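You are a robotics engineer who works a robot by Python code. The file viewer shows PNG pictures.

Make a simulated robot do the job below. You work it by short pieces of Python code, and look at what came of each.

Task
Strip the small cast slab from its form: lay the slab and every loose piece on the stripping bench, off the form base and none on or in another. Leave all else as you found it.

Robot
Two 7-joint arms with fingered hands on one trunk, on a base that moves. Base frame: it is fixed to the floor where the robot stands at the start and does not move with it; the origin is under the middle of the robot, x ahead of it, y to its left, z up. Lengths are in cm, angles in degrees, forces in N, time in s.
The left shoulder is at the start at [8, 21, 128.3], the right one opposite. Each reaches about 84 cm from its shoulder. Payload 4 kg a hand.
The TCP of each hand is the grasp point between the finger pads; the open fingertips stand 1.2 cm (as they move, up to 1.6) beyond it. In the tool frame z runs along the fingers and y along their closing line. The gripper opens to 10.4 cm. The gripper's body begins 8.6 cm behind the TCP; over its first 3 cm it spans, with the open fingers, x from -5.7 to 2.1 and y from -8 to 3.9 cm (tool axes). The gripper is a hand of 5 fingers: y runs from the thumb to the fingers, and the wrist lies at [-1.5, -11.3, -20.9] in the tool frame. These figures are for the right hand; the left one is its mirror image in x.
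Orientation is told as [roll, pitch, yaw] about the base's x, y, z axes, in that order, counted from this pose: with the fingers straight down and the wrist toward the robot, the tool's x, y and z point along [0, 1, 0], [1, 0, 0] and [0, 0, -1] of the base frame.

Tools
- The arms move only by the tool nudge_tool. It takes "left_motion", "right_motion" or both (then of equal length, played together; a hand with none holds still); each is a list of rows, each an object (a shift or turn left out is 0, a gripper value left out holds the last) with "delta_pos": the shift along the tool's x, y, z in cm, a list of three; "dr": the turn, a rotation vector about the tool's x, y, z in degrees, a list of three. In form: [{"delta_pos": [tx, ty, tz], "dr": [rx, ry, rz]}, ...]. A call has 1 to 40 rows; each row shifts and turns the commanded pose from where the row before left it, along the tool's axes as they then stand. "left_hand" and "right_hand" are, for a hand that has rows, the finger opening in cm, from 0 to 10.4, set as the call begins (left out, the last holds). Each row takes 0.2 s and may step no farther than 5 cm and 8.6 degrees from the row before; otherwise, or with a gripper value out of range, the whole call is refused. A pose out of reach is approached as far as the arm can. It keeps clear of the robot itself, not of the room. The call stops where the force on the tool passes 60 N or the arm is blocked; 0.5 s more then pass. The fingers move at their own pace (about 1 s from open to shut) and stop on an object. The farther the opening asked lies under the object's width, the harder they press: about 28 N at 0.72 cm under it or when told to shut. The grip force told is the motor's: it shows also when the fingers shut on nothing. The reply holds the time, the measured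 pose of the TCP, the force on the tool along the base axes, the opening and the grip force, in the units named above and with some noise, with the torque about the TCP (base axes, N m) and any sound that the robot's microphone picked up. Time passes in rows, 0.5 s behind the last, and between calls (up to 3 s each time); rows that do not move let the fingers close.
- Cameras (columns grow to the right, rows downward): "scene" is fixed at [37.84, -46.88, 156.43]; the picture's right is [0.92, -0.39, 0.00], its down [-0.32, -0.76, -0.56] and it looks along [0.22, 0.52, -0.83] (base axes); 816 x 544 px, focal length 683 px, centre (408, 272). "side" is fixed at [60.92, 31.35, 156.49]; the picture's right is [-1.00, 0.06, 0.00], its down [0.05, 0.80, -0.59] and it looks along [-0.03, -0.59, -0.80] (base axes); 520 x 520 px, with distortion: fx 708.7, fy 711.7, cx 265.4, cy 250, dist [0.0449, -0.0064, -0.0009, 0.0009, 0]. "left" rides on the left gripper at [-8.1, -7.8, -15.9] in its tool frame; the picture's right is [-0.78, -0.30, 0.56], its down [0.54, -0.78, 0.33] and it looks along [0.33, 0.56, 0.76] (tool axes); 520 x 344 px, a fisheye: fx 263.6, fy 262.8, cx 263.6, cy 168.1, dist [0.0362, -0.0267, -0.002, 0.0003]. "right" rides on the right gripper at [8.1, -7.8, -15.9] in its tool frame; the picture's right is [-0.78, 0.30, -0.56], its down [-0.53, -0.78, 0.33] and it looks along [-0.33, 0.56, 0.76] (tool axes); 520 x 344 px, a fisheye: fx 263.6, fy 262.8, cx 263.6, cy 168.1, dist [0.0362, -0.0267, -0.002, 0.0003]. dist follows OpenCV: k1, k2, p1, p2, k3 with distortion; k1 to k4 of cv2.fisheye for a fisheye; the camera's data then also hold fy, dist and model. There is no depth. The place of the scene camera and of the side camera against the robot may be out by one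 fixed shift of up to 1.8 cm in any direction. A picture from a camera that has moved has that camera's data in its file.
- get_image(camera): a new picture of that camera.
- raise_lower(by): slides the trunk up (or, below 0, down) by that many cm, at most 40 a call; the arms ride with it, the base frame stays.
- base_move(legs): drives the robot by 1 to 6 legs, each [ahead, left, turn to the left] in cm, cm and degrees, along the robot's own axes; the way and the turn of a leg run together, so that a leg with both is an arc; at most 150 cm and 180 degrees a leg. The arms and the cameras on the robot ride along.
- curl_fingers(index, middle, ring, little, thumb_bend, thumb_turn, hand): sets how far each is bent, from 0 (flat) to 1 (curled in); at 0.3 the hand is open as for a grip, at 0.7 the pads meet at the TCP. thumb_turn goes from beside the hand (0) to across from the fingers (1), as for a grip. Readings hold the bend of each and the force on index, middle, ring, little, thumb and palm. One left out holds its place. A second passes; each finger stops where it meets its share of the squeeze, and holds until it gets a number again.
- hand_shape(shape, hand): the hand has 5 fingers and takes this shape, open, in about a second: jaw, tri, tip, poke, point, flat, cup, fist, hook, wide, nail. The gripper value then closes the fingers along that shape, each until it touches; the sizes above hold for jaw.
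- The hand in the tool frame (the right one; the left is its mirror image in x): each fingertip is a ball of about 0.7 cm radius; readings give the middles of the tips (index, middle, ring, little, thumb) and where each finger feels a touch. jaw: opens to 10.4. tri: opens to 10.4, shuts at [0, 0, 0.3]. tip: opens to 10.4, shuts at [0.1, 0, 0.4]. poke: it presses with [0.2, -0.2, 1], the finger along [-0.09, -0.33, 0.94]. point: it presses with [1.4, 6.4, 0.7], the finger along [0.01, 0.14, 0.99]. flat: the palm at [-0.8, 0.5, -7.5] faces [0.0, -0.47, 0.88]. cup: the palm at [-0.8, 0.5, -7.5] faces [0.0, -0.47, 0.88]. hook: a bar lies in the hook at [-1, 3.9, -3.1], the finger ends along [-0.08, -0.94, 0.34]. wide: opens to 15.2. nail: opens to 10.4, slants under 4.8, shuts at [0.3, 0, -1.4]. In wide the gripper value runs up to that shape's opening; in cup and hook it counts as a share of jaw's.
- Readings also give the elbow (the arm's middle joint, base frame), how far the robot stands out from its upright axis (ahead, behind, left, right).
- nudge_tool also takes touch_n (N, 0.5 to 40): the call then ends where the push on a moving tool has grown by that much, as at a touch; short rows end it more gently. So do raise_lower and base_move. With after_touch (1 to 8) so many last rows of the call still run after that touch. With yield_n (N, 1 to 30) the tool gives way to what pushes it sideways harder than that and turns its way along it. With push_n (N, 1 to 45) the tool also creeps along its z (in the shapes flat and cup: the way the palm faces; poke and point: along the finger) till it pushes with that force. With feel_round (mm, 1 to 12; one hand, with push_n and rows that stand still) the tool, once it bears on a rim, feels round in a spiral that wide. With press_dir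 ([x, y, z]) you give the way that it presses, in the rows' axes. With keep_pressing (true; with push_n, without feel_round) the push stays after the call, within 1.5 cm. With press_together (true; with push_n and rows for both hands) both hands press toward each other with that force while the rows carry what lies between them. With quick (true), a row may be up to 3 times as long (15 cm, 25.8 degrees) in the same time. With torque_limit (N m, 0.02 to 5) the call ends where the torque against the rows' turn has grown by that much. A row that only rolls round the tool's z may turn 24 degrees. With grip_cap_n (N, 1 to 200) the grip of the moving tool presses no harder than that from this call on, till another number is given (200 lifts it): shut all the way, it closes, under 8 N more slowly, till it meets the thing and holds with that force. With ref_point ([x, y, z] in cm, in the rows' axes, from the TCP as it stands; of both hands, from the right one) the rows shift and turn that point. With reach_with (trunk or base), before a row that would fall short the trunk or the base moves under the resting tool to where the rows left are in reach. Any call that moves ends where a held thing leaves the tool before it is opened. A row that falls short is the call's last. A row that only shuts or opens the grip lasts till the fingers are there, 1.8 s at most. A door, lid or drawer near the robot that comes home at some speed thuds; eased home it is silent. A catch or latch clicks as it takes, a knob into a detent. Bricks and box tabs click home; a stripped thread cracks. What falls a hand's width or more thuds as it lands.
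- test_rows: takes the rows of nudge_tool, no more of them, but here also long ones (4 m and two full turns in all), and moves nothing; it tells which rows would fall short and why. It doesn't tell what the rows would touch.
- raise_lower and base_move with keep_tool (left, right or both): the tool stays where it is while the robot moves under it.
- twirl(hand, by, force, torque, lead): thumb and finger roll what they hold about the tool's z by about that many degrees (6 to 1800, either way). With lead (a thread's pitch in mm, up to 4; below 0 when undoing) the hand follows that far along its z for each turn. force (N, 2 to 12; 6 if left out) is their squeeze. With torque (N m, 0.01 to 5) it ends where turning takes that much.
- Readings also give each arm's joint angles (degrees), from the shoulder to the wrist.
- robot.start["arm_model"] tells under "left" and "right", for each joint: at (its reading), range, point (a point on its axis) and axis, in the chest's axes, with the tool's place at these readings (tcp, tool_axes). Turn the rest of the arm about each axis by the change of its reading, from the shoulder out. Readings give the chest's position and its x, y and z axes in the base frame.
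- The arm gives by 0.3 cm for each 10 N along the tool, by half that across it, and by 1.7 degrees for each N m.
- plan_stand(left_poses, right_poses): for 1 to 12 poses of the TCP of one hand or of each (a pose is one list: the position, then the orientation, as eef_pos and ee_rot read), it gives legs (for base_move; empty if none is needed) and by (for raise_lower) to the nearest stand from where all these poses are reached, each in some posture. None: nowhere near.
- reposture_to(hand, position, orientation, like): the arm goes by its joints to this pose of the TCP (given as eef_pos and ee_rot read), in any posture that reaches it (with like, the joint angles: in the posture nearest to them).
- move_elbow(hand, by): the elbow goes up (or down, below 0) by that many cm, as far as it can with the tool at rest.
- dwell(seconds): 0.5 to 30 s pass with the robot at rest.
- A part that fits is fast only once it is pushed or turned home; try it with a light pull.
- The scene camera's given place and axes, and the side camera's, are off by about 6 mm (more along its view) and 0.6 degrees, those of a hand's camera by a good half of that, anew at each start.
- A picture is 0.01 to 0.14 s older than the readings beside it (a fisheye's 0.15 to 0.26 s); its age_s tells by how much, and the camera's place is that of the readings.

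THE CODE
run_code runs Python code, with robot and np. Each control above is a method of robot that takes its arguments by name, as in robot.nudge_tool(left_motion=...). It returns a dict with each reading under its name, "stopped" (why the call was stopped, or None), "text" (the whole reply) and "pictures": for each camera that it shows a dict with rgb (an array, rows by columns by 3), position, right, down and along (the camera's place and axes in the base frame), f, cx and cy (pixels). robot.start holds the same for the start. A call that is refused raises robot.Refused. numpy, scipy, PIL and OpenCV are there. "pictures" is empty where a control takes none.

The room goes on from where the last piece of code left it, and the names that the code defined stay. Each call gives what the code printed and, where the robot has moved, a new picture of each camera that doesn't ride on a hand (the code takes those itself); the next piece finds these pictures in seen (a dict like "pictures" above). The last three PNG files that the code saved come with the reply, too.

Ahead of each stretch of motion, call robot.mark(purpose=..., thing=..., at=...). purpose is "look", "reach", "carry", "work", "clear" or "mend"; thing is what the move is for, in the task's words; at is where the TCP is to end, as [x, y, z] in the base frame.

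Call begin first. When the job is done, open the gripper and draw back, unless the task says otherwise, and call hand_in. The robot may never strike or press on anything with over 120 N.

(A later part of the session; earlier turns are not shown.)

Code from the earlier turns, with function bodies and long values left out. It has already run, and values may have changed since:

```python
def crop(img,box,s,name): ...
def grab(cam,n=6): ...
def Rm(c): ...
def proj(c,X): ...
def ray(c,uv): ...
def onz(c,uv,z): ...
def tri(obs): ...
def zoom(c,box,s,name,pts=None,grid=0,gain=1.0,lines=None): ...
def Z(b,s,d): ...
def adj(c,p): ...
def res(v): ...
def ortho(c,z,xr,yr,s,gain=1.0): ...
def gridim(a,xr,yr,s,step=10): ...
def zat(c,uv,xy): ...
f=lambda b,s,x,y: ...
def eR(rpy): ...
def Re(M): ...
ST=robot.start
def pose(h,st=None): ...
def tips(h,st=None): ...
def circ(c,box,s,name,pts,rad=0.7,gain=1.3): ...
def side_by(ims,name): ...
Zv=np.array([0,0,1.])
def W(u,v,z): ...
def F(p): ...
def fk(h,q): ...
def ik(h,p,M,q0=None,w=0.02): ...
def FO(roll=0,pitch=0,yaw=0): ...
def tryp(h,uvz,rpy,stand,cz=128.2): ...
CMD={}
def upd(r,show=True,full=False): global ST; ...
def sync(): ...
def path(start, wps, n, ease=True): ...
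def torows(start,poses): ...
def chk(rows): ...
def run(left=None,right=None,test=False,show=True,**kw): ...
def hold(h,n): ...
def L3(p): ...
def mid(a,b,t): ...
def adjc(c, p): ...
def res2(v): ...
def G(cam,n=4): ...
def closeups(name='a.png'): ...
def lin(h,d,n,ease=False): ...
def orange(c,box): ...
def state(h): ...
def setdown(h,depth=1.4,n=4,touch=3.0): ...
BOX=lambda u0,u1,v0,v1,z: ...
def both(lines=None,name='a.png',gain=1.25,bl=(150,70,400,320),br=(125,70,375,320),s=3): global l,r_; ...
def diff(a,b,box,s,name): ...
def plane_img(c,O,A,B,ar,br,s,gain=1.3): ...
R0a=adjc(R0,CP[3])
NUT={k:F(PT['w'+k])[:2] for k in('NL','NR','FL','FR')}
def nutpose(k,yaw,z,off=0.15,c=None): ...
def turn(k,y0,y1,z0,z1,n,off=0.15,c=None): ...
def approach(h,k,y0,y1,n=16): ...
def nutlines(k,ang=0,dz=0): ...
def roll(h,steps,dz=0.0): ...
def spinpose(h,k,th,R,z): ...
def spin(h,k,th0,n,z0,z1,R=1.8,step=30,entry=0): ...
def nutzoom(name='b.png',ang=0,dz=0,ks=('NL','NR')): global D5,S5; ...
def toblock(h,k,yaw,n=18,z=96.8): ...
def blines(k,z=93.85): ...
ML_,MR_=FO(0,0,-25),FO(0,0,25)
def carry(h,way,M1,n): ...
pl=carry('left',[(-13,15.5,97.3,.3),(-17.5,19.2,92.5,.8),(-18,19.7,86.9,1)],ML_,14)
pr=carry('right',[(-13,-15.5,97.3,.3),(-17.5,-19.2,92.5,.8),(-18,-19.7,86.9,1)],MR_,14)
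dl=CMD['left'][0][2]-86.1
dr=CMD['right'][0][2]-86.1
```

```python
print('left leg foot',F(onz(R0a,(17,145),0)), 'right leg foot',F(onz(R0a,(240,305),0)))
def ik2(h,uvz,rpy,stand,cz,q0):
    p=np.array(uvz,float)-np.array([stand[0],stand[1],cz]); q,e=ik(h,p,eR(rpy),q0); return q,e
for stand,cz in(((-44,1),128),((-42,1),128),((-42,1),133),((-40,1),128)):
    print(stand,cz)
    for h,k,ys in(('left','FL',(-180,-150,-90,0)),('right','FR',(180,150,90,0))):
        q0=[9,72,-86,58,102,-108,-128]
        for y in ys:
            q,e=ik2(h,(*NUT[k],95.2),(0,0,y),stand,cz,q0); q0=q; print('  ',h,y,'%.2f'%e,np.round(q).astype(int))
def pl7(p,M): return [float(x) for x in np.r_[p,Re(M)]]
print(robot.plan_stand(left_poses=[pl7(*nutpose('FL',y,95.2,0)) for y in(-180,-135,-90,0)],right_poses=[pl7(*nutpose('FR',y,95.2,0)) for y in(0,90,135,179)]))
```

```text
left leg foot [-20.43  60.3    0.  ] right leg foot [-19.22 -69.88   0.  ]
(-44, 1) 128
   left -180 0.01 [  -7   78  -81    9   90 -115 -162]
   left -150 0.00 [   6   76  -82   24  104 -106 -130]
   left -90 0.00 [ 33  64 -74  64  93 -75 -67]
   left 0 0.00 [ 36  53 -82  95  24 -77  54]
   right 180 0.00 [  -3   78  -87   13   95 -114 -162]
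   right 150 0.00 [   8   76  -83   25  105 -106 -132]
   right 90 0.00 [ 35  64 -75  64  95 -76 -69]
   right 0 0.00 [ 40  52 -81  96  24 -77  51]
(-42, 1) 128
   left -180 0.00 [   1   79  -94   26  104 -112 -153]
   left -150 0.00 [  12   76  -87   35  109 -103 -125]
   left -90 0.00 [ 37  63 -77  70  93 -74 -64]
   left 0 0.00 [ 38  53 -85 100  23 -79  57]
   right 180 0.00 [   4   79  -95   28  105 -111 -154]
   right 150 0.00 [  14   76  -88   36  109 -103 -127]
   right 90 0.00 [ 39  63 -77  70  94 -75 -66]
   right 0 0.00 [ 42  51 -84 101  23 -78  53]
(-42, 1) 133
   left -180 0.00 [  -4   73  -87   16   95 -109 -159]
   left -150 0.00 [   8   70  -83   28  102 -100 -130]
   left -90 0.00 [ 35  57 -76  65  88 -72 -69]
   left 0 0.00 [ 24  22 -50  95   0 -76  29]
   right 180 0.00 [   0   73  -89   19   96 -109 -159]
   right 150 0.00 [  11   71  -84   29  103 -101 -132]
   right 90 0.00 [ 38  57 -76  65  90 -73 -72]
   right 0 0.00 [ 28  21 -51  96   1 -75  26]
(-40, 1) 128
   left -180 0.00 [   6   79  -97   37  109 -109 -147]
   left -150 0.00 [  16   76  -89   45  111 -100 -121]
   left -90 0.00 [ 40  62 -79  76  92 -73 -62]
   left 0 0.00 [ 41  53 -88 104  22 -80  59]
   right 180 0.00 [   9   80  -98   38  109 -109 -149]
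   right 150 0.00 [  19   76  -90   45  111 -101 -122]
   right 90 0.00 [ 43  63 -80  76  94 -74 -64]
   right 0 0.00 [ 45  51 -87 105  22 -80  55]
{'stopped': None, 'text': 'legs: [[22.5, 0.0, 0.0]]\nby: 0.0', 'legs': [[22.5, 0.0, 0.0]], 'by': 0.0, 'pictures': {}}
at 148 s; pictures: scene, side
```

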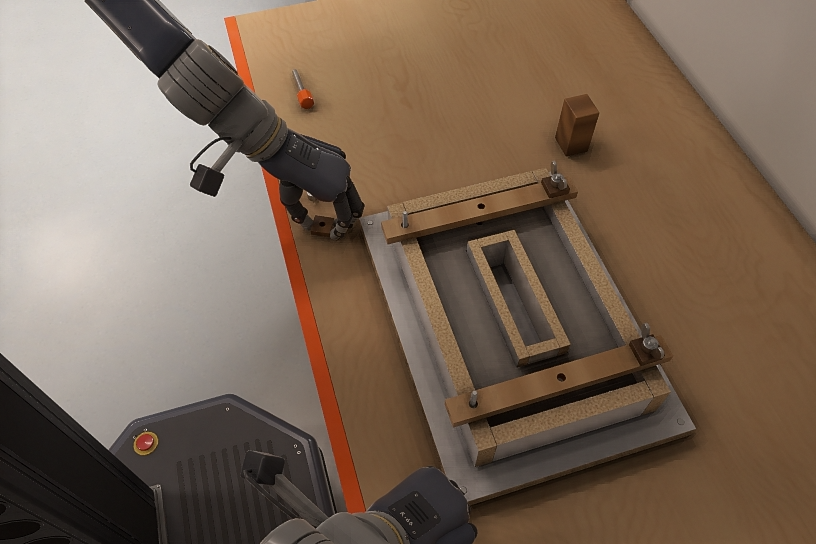

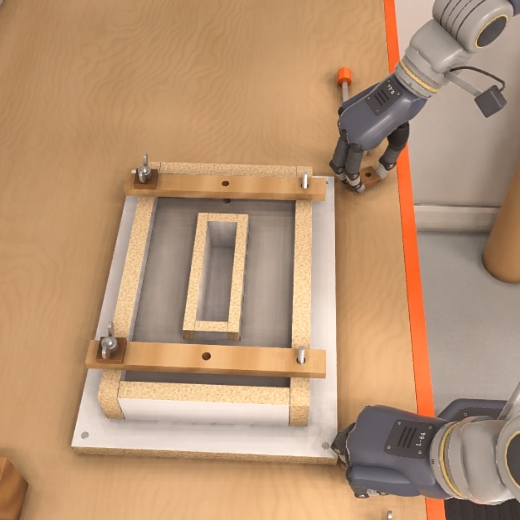

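```python
S6=G('scene');D6=G('side')
rb=np.array(ST['robot x, y, heading']); print(F([rb[0],rb[1],0]))
lines=[]
for z in(30,):
    for du in(0,10,20,28): lines.append((W(-51.9+du,-20,z),W(-51.9+du,30,z)))
for du in(0,): 
    for dv in(-8,8): lines.append((W(-51.9+du,6.3+dv,30),W(-51.9+du,6.3+dv,110)))
zoom(S6,(0,280,380,544),3.5,'a.png',gain=1.8,lines=lines)
l=G('left');r_=G('right')
zoom(l,(0,0,520,344),2.4,'b.png',gain=1.3); zoom(r_,(0,0,520,344),2.4,'c.png',gain=1.3)
```

```text
[-51.98   6.4    0.  ]
at 148 s; pictures: a.png, b.png, c.png
```

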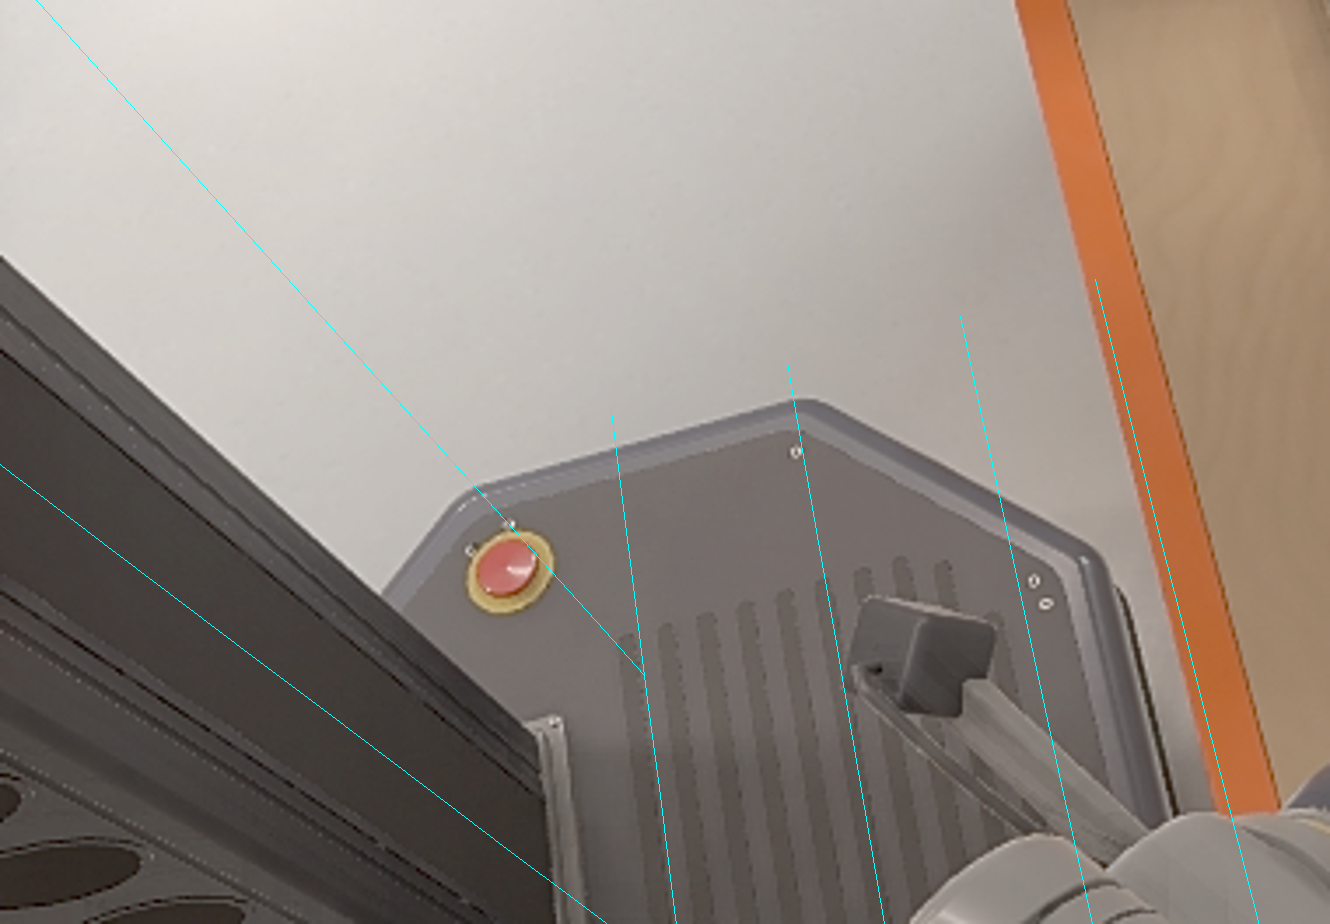

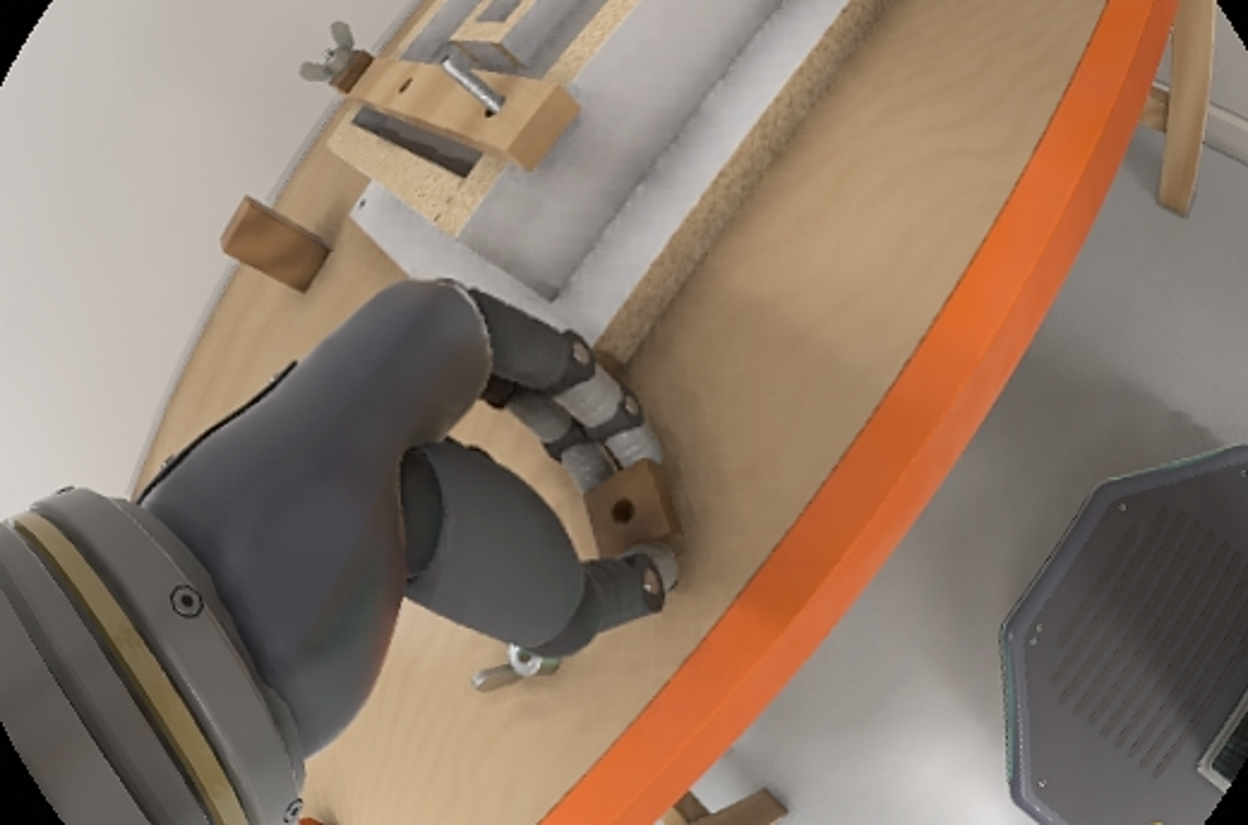

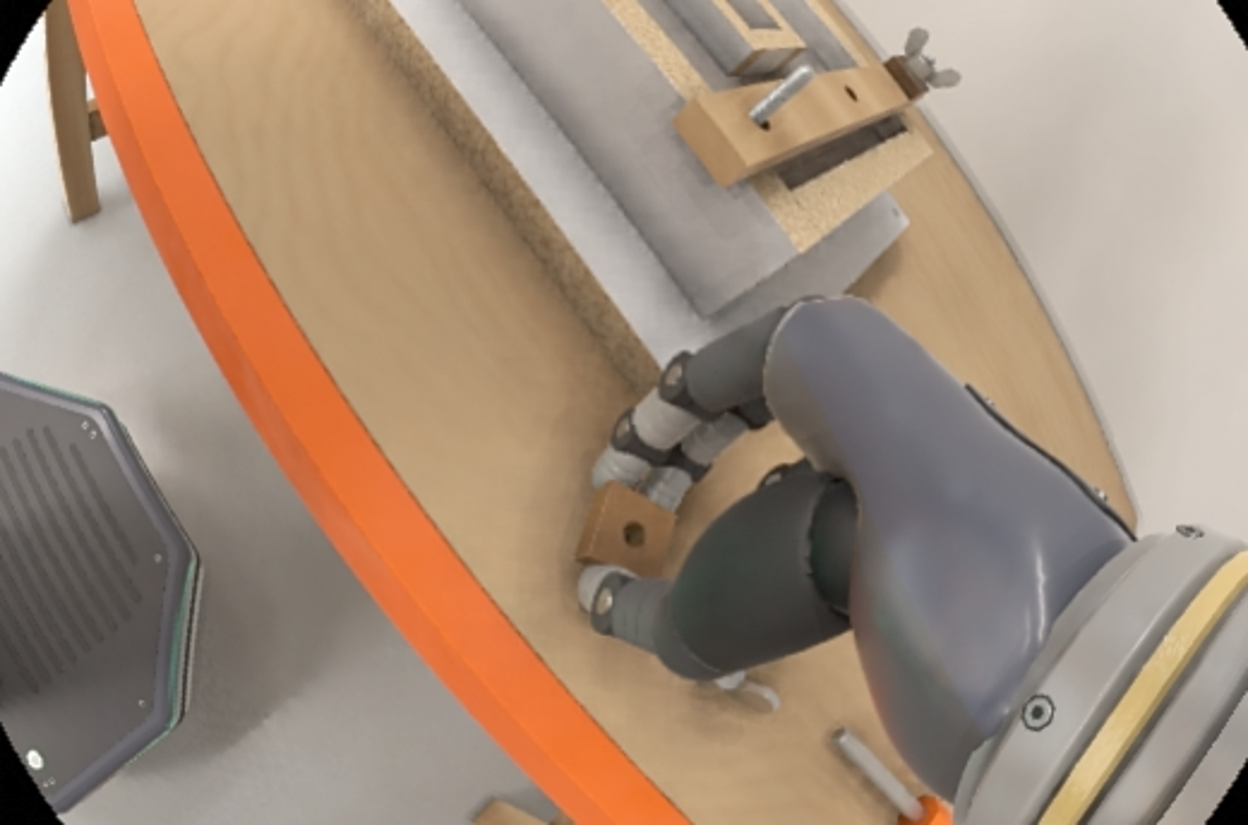

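```python
robot.mark(purpose='clear',thing='near washer blocks',at=L3(W(-14,-14,99.5)))
r=run(hold('left',1),hold('right',1),left_hand=3.5,right_hand=3.5,show=False); sync()
pl=carry('left',[(-18.3,20,91,.05),(-16.5,21,97.5,.55),(-12,22,99.5,1)],FO(0,0,-80),12)
pr=carry('right',[(-18.3,-19.7,91,.05),(-16.5,-17,97.5,.55),(-12,-12,99.5,1)],FO(0,0,15),12)
run(pl,pr,test=True)
r=run(pl,pr)
robot.mark(purpose='reach',thing='far wing nuts on the cross bars',at=L3(W(*NUT['FR'],95.2)))
r=upd(robot.base_move(legs=[[12.0,-5.4,0.0]])); sync()
rb=r['robot x, y, heading']; print(F([rb[0],rb[1],0]),rb)
def over(h,k,y0,y1,n):
    p0,M0=CMD[h]; e=nutpose(k,y1,97.6,0.05)
    return path(CMD[h],[((p0+e[0])/2*np.array([1,1,0])+Zv*99.5,FO(0,0,y0+(y1-y0)*.55)),(e[0]+Zv*1.1,FO(0,0,y0+(y1-y0)*.97)),e],n)
pl=over('left','FL',-80,-180,16); pr=over('right','FR',15,0,16)
tl=[nutpose('FL',-180,95.2,0)]+turn('FL',-180,0,95.2,95.3,12,0); tr=[nutpose('FR',0,95.2,0)]+turn('FR',0,180,95.2,95.3,12,0)
run(pl+tl,pr+tr,test=True); print(chk(torows(CMD['left'],pl)))
```

```text
{'left_motion': (np.float64(1.96), np.float64(6.58)), 'right_motion': (np.float64(2.22), np.float64(1.4))}
every row is in reach
left fingertips at the last pose, as now bent (base frame): [[53.2, 5.6, 99.0], [55.0, 5.8, 99.1], [56.3, 9.0, 105.0], [57.4, 9.3, 105.6], [53.7, 10.5, 99.2]]
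right fingertips at the last pose, as now bent (base frame): [[53.1, -24.6, 98.9], [53.5, -26.4, 98.9], [50.6, -28.5, 104.9], [50.6, -29.6, 105.5], [48.4, -26.3, 99.0]]
t 154.3 stopped: None
  left uvz [-11.86  22.04  99.37] rpy [  0.1  -0.1 -79.7] F [0.0, -0.3, 0.0] M [-0.02, 0.0, 0.0] w 3.63 grip 0.2 ff [0.1, 0.0, 0.0, 0.0, 0.0, 0.0] q [  65   80 -100  106  103  -55  -47] elb [-33.  55. 124.]
  right uvz [-11.65 -12.36  99.36] rpy [ 0.   0.  14.9] F [0.6, 1.2, -1.1] M [0.01, 0.0, 0.01] w 3.54 grip 0.0 ff [0.0, 0.1, 0.1, 0.1, 0.1, 0.1] q [  74   66 -102  126   39  -66   43] elb [-39. -41. 117.]
  >> left joints allow a turn about the tool's z of: [160.0, -170.0] | right joints allow a turn about the tool's z of: [110.0, -220.0]
t 156.2 stopped: None
  left uvz [-0.12 16.34 99.52] rpy [  0.1  -0.1 -79.7] F [0.2, 0.9, 0.3] M [0.01, -0.01, -0.03] w 3.63 grip 0.1 ff [0.0, 0.1, 0.0, 0.1, 0.0, 0.0] q [  65   80 -100  106  104  -55  -47] elb [-22.  49. 124.]
  right uvz [ -0.03 -17.77  99.35] rpy [ 0.   0.  14.9] F [-0.2, -0.3, -0.2] M [0.0, 0.0, 0.0] w 3.54 grip 0.1 ff [0.1, 0.0, 0.0, 0.1, 0.0, 0.0] q [  74   66 -102  127   39  -66   43] elb [-27. -47. 117.]
[-40.46   0.94   0.  ] [23.57, -10.2, -5.8]
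{'left_motion': (np.float64(2.4), np.float64(17.19)), 'right_motion': (np.float64(2.4), np.float64(17.19))}
every row is in reach
left fingertips at the last pose, as now bent (base frame): [[76.6, -5.6, 94.9], [76.8, -3.8, 94.9], [73.8, -1.9, 100.9], [73.7, -0.8, 101.5], [71.8, -4.2, 95.1]]
right fingertips at the last pose, as now bent (base frame): [[69.6, -28.1, 94.9], [69.7, -26.3, 94.9], [73.0, -25.0, 100.9], [73.2, -23.9, 101.5], [74.7, -27.7, 95.0]]
(np.float64(1.27), np.float64(7.96))
at 156 s; pictures: scene, side
```

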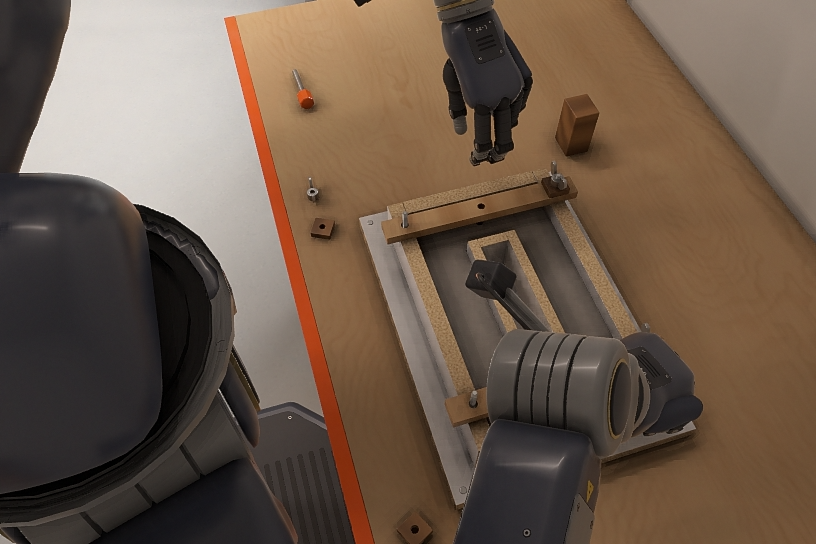

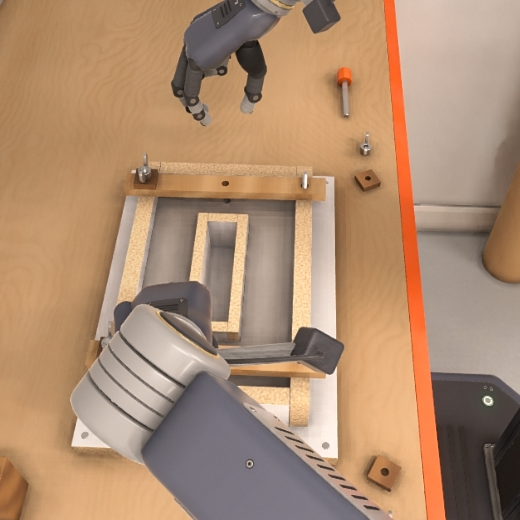

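```python
r=run(pl,pr)
both(nutlines('FL')+nutlines('FR'),bl=(220,150,350,280),br=(180,150,310,280),s=5.5)
```

```text
t 160.0 stopped: None
  left uvz [ 9.59 11.76 97.78] rpy [   0.     0.  -179.9] F [0.0, -0.2, -0.4] M [0.0, 0.0, 0.03] w 3.63 grip 0.0 ff [0.0, 0.0, 0.1, 0.0, 0.0, 0.0] q [   8   82  -97   40  110 -110 -146] elb [ -3.  28. 124.]
  right uvz [  9.59 -11.51  97.55] rpy [0.1 0.3 0.2] F [0.5, 0.5, -0.3] M [-0.02, 0.0, 0.04] w 3.54 grip 0.0 ff [0.0, 0.1, 0.1, 0.0, 0.0, 0.1] q [ 44  62 -91 106  30 -78  62] elb [-15. -40. 114.]
  >> left joints allow a turn about the tool's z of: [30.0, -130.0] | right joints allow a turn about the tool's z of: [120.0, -210.0]
at 160 s; pictures: scene, side, a.png
```

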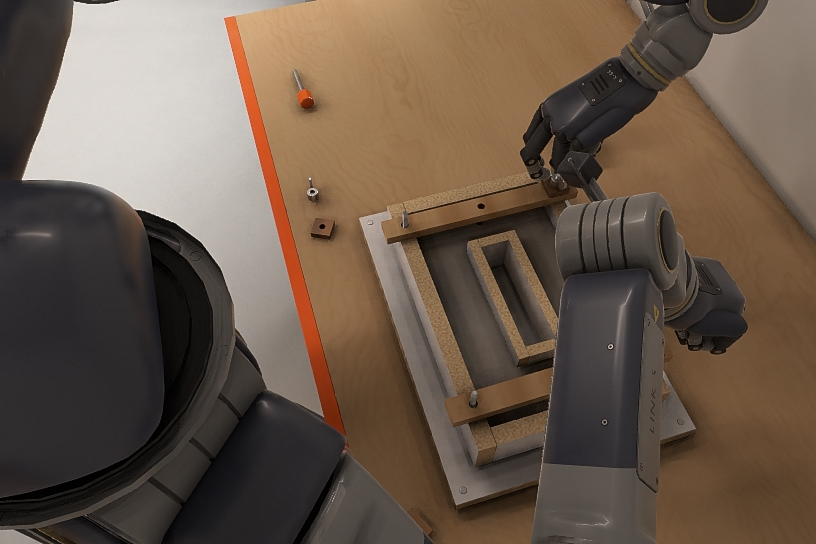

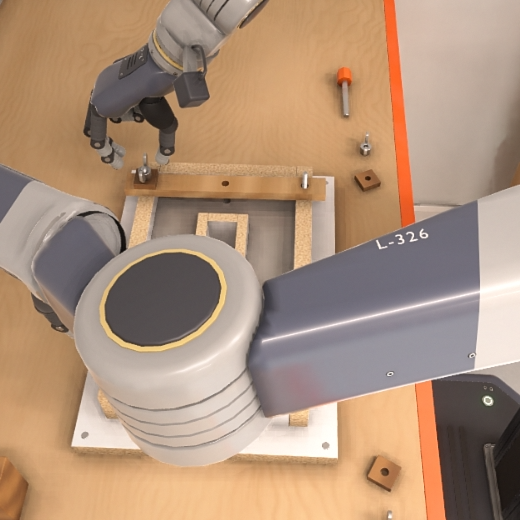

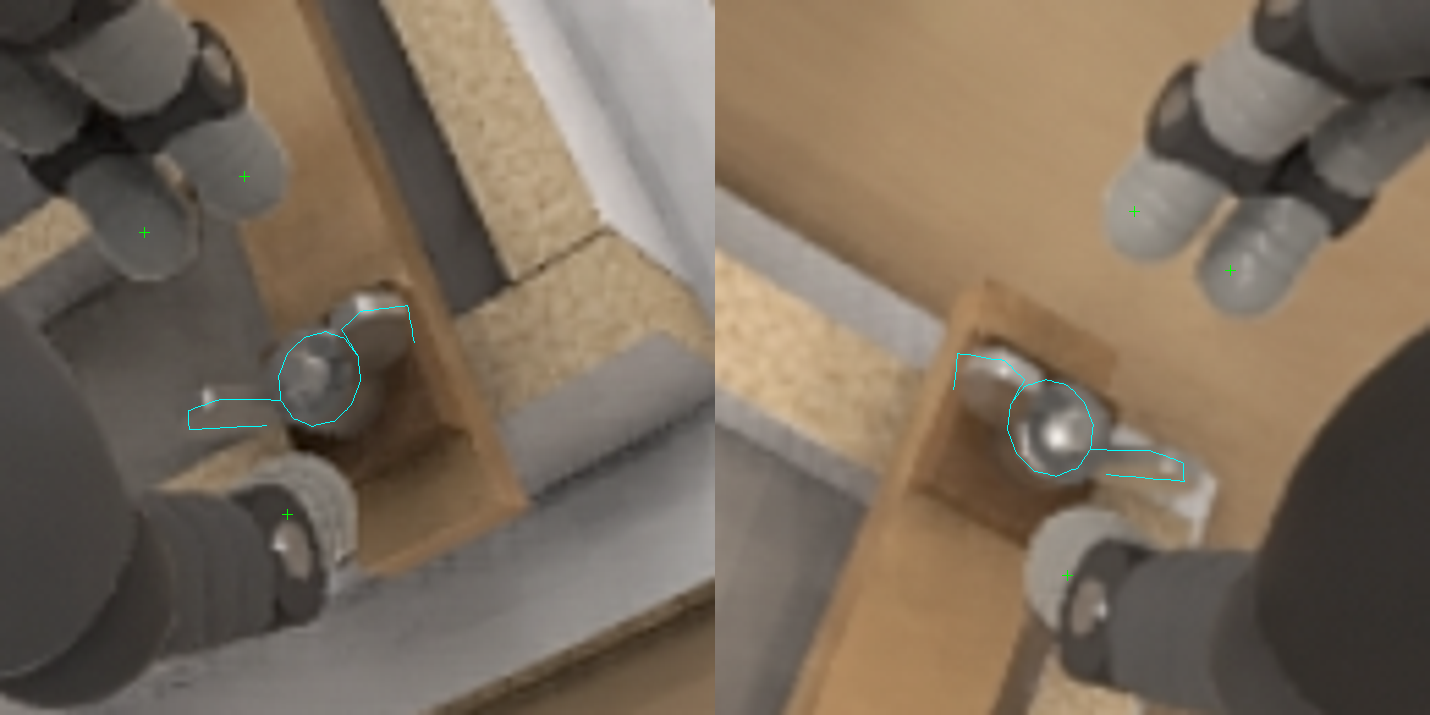

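```python
sync()
NUT['FR']=np.array([9.53,-11.52]); NUT['FL']=np.array([9.48,11.57])
r=run(path(CMD['left'],[nutpose('FL',-180,95.2,.05)],4),path(CMD['right'],[nutpose('FR',0,95.2,.05)],4))
r=run(hold('left',1),hold('right',1),left_hand=0,right_hand=0,grip_cap_n=15)
for h in('left','right'): print(r[h+'_fingertips'],r.get(h+'_touch'))
ok=all(r[h+'_finger forces'][4]>3 for h in('left','right'))
if ok:
    robot.mark(purpose='work',thing='far wing nuts: undo them',at=L3(pose('right')[0]))
    st=[4,7,10,12,14,16,17,17,17,17,17,15,11,6]; print(sum(st))
    r=run(roll('left',st),roll('right',st),torque_limit=0.5)
both(None,bl=(200,150,330,280),br=(195,150,325,280),s=5.5)
```

```text
t 161.9 stopped: None
  left uvz [ 9.36 11.44 95.08] rpy [   0.     0.  -179.8] F [0.0, 0.6, -0.6] M [-0.03, -0.03, -0.01] w 3.63 grip 0.0 ff [0.0, 0.0, 0.0, 0.0, 0.1, 0.1] q [   7   79  -97   38  108 -108 -146] elb [ -3.  27. 123.]
  right uvz [  9.52 -11.43  95.15] rpy [-0.1  0.  -0.1] F [0.1, 0.1, 0.9] M [-0.04, -0.01, 0.02] w 3.54 grip 0.1 ff [0.0, 0.0, 0.0, 0.0, 0.0, 0.1] q [ 44  59 -94 105  26 -76  63] elb [-16. -40. 113.]
  >> left joints allow a turn about the tool's z of: [30.0, -130.0] | right joints allow a turn about the tool's z of: [120.0, -210.0]
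t 167.1 stopped: None
  left uvz [ 9.33 11.46 95.09] rpy [   0.    -0.4 -179.7] F [-0.2, 0.5, 0.1] M [0.02, 0.12, 0.01] w 1.15 grip 15.0 ff [5.4, 6.7, 0.1, 0.1, 12.1, 0.0] q [   7   79  -97   38  109 -109 -147] elb [ -3.  27. 123.]
  right uvz [  9.55 -11.49  95.28] rpy [-0.3 -0.3 -0.2] F [-0.5, 0.4, 1.8] M [-0.02, -0.09, -0.04] w 0.12 grip 15.2 ff [3.5, 11.7, 0.0, 0.0, 15.1, 0.0] q [ 44  59 -94 105  26 -76  63] elb [-16. -40. 113.]
  >> left joints allow a turn about the tool's z of: [30.0, -130.0] | right joints allow a turn about the tool's z of: [120.0, -210.0]
[[-0.87, 1.01, 0.4], [0.9, 1.37, 0.49], [2.58, -0.39, -6.61], [3.73, -0.5, -7.07], [-0.02, -1.47, 0.24]] [[-1.3, 0.99, 1.13], [0.39, 1.02, 1.23], None, None, [-0.02, -0.95, 0.2]]
[[0.88, 0.18, 0.32], [-0.76, 0.61, 0.42], [-2.57, -0.35, -6.61], [-3.7, -0.47, -7.09], [0.25, -0.95, 0.23]] [[0.96, 0.1, 0.37], [-0.43, 0.54, 1.15], None, None, [0.11, -0.81, 0.27]]
180
t 171.2 stopped: None
  left uvz [ 9.44 11.58 95.11] rpy [-0.4 -0.4 -0. ] F [0.3, -1.4, 1.4] M [-0.02, -0.02, -0.02] w 0.93 grip 14.8 ff [7.2, 4.8, 0.0, 0.1, 10.8, 0.0] q [ 42  60 -95 104  26 -76  67] elb [-14.  41. 114.]
  right uvz [  9.25 -11.28  95.4 ] rpy [ -0.2  -0.3 180. ] F [-1.5, 1.7, 2.9] M [0.1, 0.05, -0.04] w 0.0 grip 15.4 ff [10.7, 11.3, 0.0, 0.0, 14.2, 0.0] q [   8   78  -93   38  104 -110 -148] elb [ -4. -26. 122.]
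  >> left joints allow a turn about the tool's z of: [210.0, -120.0] | right joints allow a turn about the tool's z of: [300.0, -30.0]
at 171 s; pictures: scene, side, a.png
```

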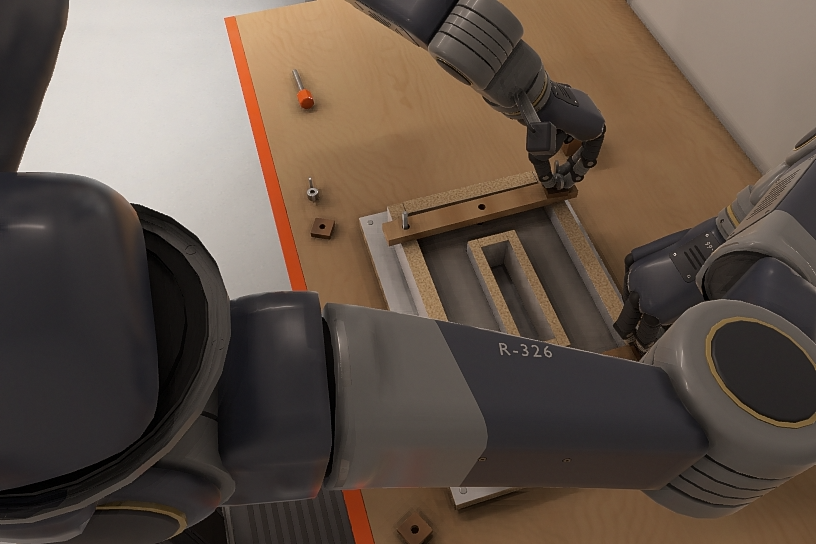

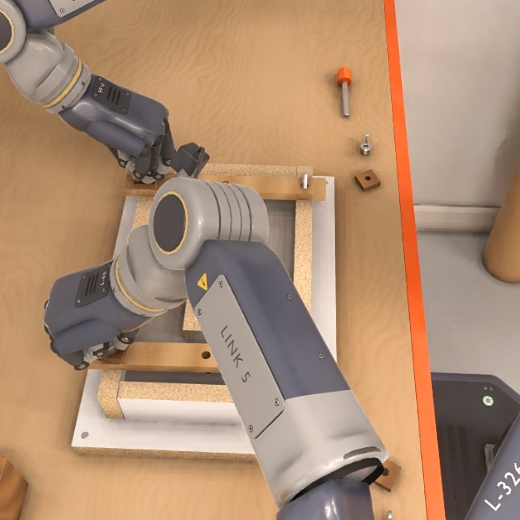

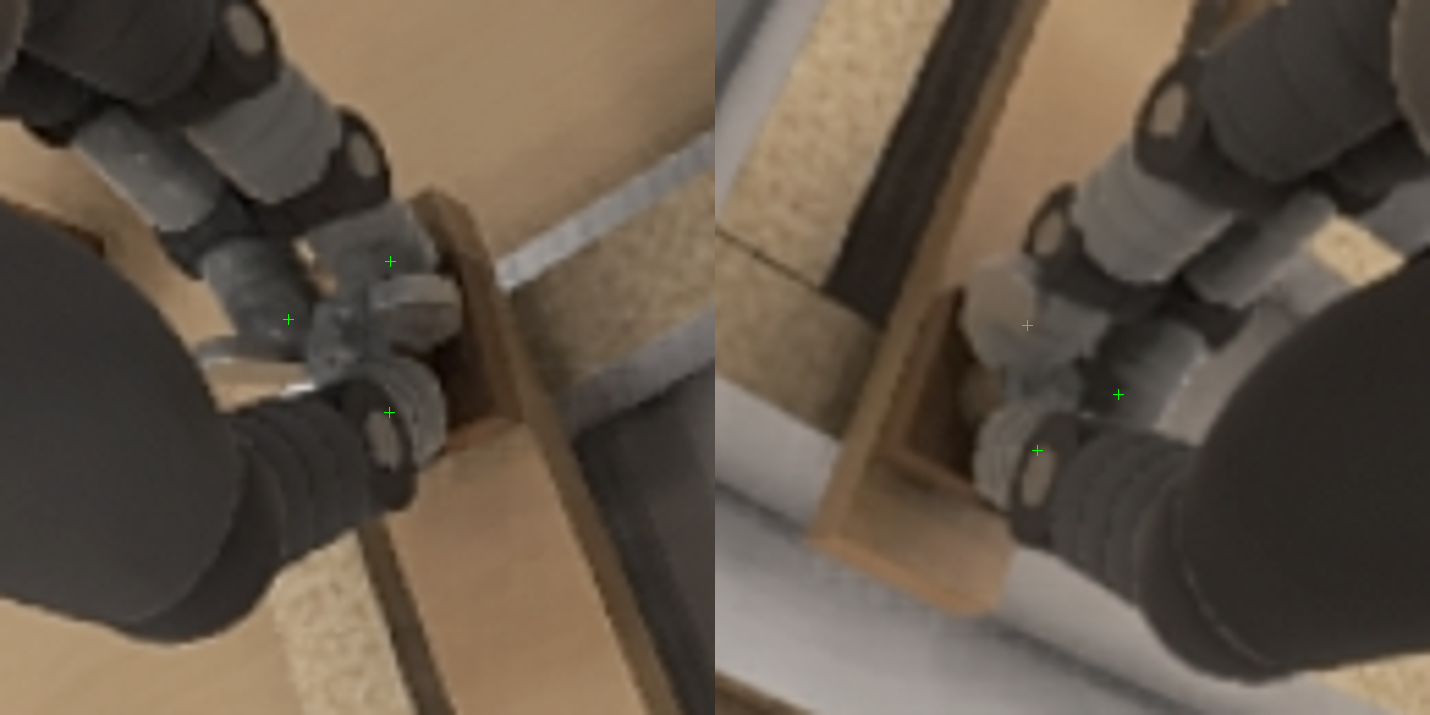

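```python
robot.mark(purpose='work',thing='far wing nuts: spin them up the studs',at=L3(W(*NUT['FR'],95.9)))
pl=hold('left',3)+roll('left',[-2,-4,-5,-6,-6,-5,-4,-3]); pr=hold('right',3)+roll('right',[-10,-18,-22,-23,-23,-22,-17,-10])
r=run(pl,pr,left_hand=6.0,right_hand=6.0); sync()
for h,k in(('left','FL'),('right','FR')): print(h,F(tips(h)[4])-np.r_[NUT[k],0],r[h+'_fingertips'])
both(nutlines('FL',165,.05)+nutlines('FR',160,.05),bl=(200,150,330,280),br=(195,150,325,280),s=5.5)
```

```text
t 175.3 stopped: None
  left uvz [ 9.35 11.59 95.21] rpy [  0.2  -0.  -34.9] F [0.2, 0.1, 0.6] M [-0.01, 0.01, -0.05] w 6.01 grip 0.1 ff [0.0, 0.0, 0.1, 0.0, 0.0, 0.0] q [  49   70 -100  101   53  -50   26] elb [-15.  45. 119.]
  right uvz [  9.42 -11.44  95.31] rpy [ 0.  -0.4 34.7] F [0.3, 0.0, -0.1] M [-0.01, -0.01, -0.02] w 6.18 grip 0.0 ff [0.0, 0.1, 0.1, 0.1, 0.0, 0.1] q [ 53  65 -96 101  53 -53  18] elb [-18. -43. 116.]
  >> left joints allow a turn about the tool's z of: [170.0, -150.0] | right joints allow a turn about the tool's z of: [150.0, -170.0]
left [-3.26  2.15 94.9 ] [[-0.88, 3.7, 0.3], [0.82, 3.86, 0.43], [2.52, -0.67, -5.51], [3.61, -0.82, -6.25], [-0.04, -3.78, 0.31]]
right [-3.26 -2.03 94.95] [[0.91, 3.69, 0.47], [-0.91, 3.68, 0.36], [-2.39, -0.71, -5.45], [-3.59, -0.76, -6.11], [0.06, -3.79, 0.33]]
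at 175 s; pictures: scene, side, a.png
```

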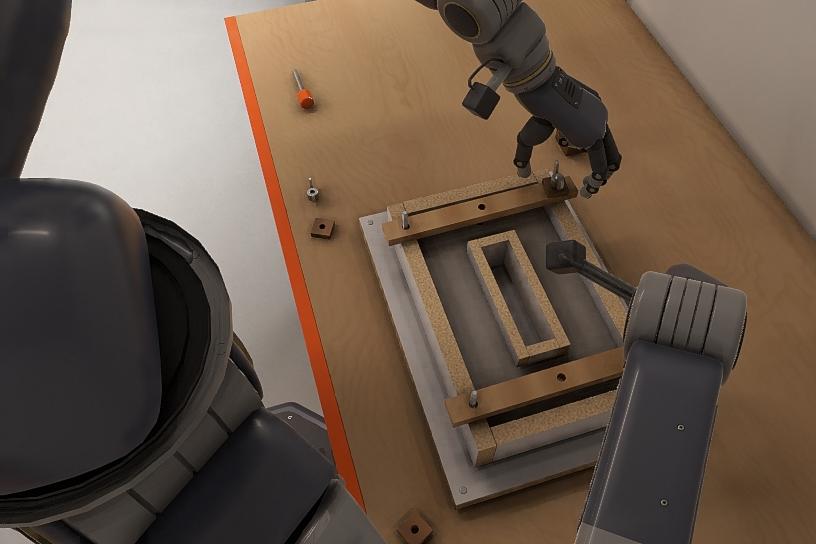

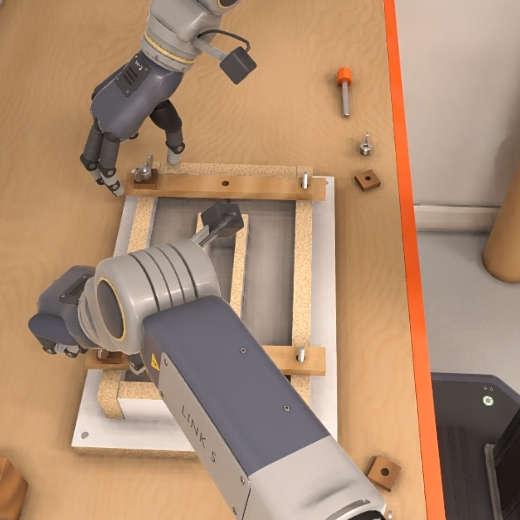

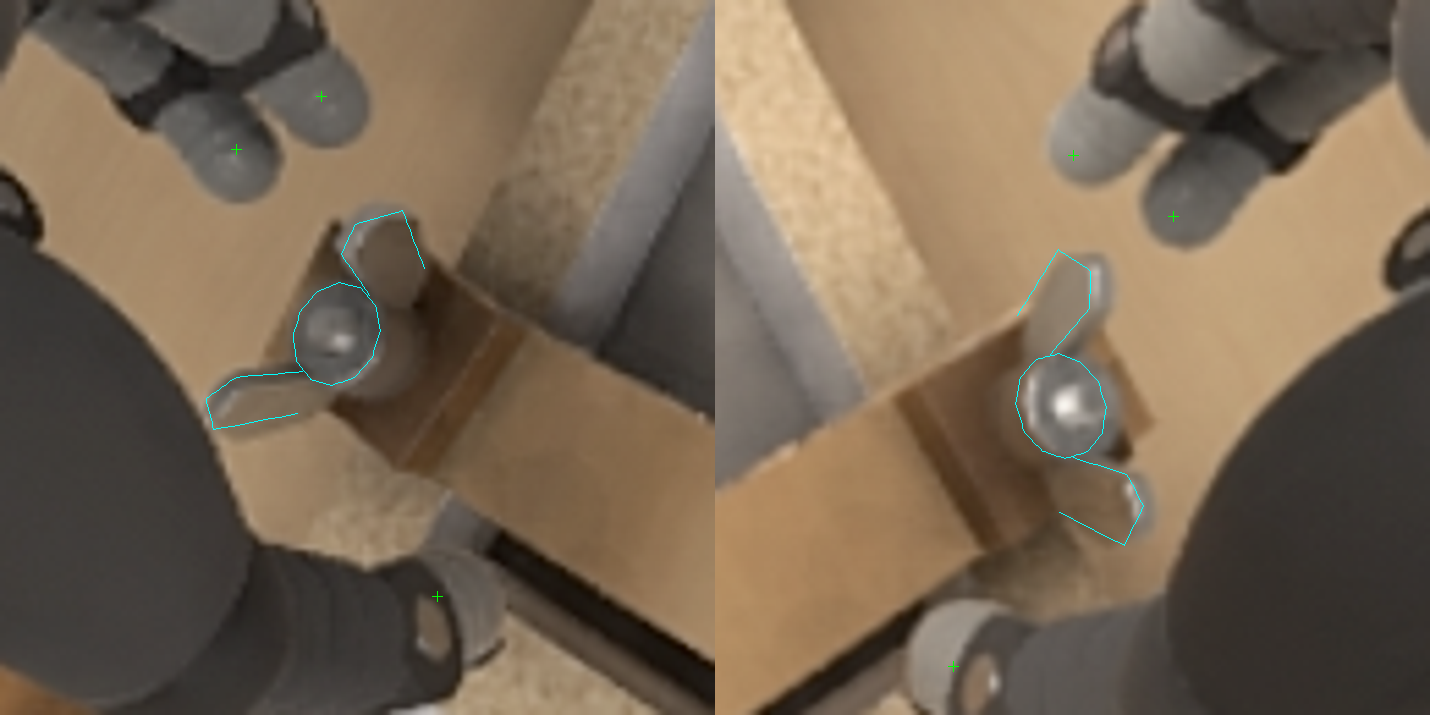

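```python
pl=spin('left','FL',190,36,95.6,95.9,R=1.72,entry=4); pr=spin('right','FR',190,36,95.6,95.9,R=1.72,entry=4)
r=run(pl,pr); THETA=190+36*30
for h,k in(('left','FL'),('right','FR')): print(h,F(tips(h)[4])-np.r_[NUT[k],0],r[h+'_fingertips'][4],r.get(h+'_touch'))
if not r['stopped']:
    pl=spin('left','FL',THETA,25,95.9,96.1,R=1.7); pr=spin('right','FR',THETA,25,95.9,96.1,R=1.7)
    r=run(pl,pr); THETA+=25*30
    for h,k in(('left','FL'),('right','FR')): print(h,F(tips(h)[4])-np.r_[NUT[k],0],r[h+'_fingertips'][4],r.get(h+'_touch'))
both(nutlines('FL',THETA+40-90,.47)+nutlines('FR',THETA+40-90,.47),bl=(200,170,350,320),br=(180,170,330,320),s=4.7)
nutzoom(ang=THETA+40-90,dz=.47,ks=('FL','FR'))
```

```text
t 183.8 stopped: None
  left uvz [10.85  9.03 96.11] rpy [ -0.2   0.  -35.1] F [-0.1, 1.9, -0.3] M [-0.03, -0.01, -0.11] w 6.39 grip 0.0 ff [0.0, 0.0, 0.0, 0.0, 1.9, 0.0] q [ 43  70 -96  97  54 -52  27] elb [-13.  43. 118.]
  right uvz [10.91 -9.41 96.2 ] rpy [-0.2  0.2 35.1] F [-0.6, 2.2, -0.4] M [-0.04, -0.01, -0.09] w 6.34 grip 0.0 ff [0.0, 0.0, 0.0, 0.0, 1.9, 0.0] q [ 47  67 -94  97  55 -54  20] elb [-15. -42. 117.]
  >> left joints allow a turn about the tool's z of: [170.0, -160.0] | right joints allow a turn about the tool's z of: [160.0, -170.0]
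left [-1.98 -0.15 95.83] [0.03, -4.11, 0.28] [None, None, None, None, [-0.33, -3.73, 0.3]]
right [-2.04  0.09 95.87] [0.31, -3.96, 0.34] [None, None, None, None, [-0.38, -4.18, -0.27]]
t 189.6 stopped: None
  left uvz [11.33  8.27 96.4 ] rpy [ -0.4   0.  -34.8] F [0.0, 0.0, -0.6] M [-0.01, 0.05, -0.01] w 6.12 grip 0.0 ff [0.0, 0.0, 0.0, 0.0, 0.0, 0.0] q [ 41  70 -95  96  54 -53  27] elb [-12.  42. 118.]
  right uvz [ 11.48 -10.39  96.27] rpy [-0.2  0.1 35.2] F [-0.2, 0.0, -0.9] M [-0.04, -0.03, 0.02] w 6.09 grip 0.0 ff [0.0, 0.1, 0.0, 0.0, 0.1, 0.0] q [ 48  68 -94  97  57 -54  18] elb [-16. -42. 117.]
  >> left joints allow a turn about the tool's z of: [170.0, -160.0] | right joints allow a turn about the tool's z of: [160.0, -170.0]
left [-1.49 -1.06 96.1 ] [-0.07, -4.02, 0.3] None
right [-1.2  -1.06 95.95] [0.03, -3.84, 0.33] None
at 190 s; pictures: scene, side, a.png, b.png
```

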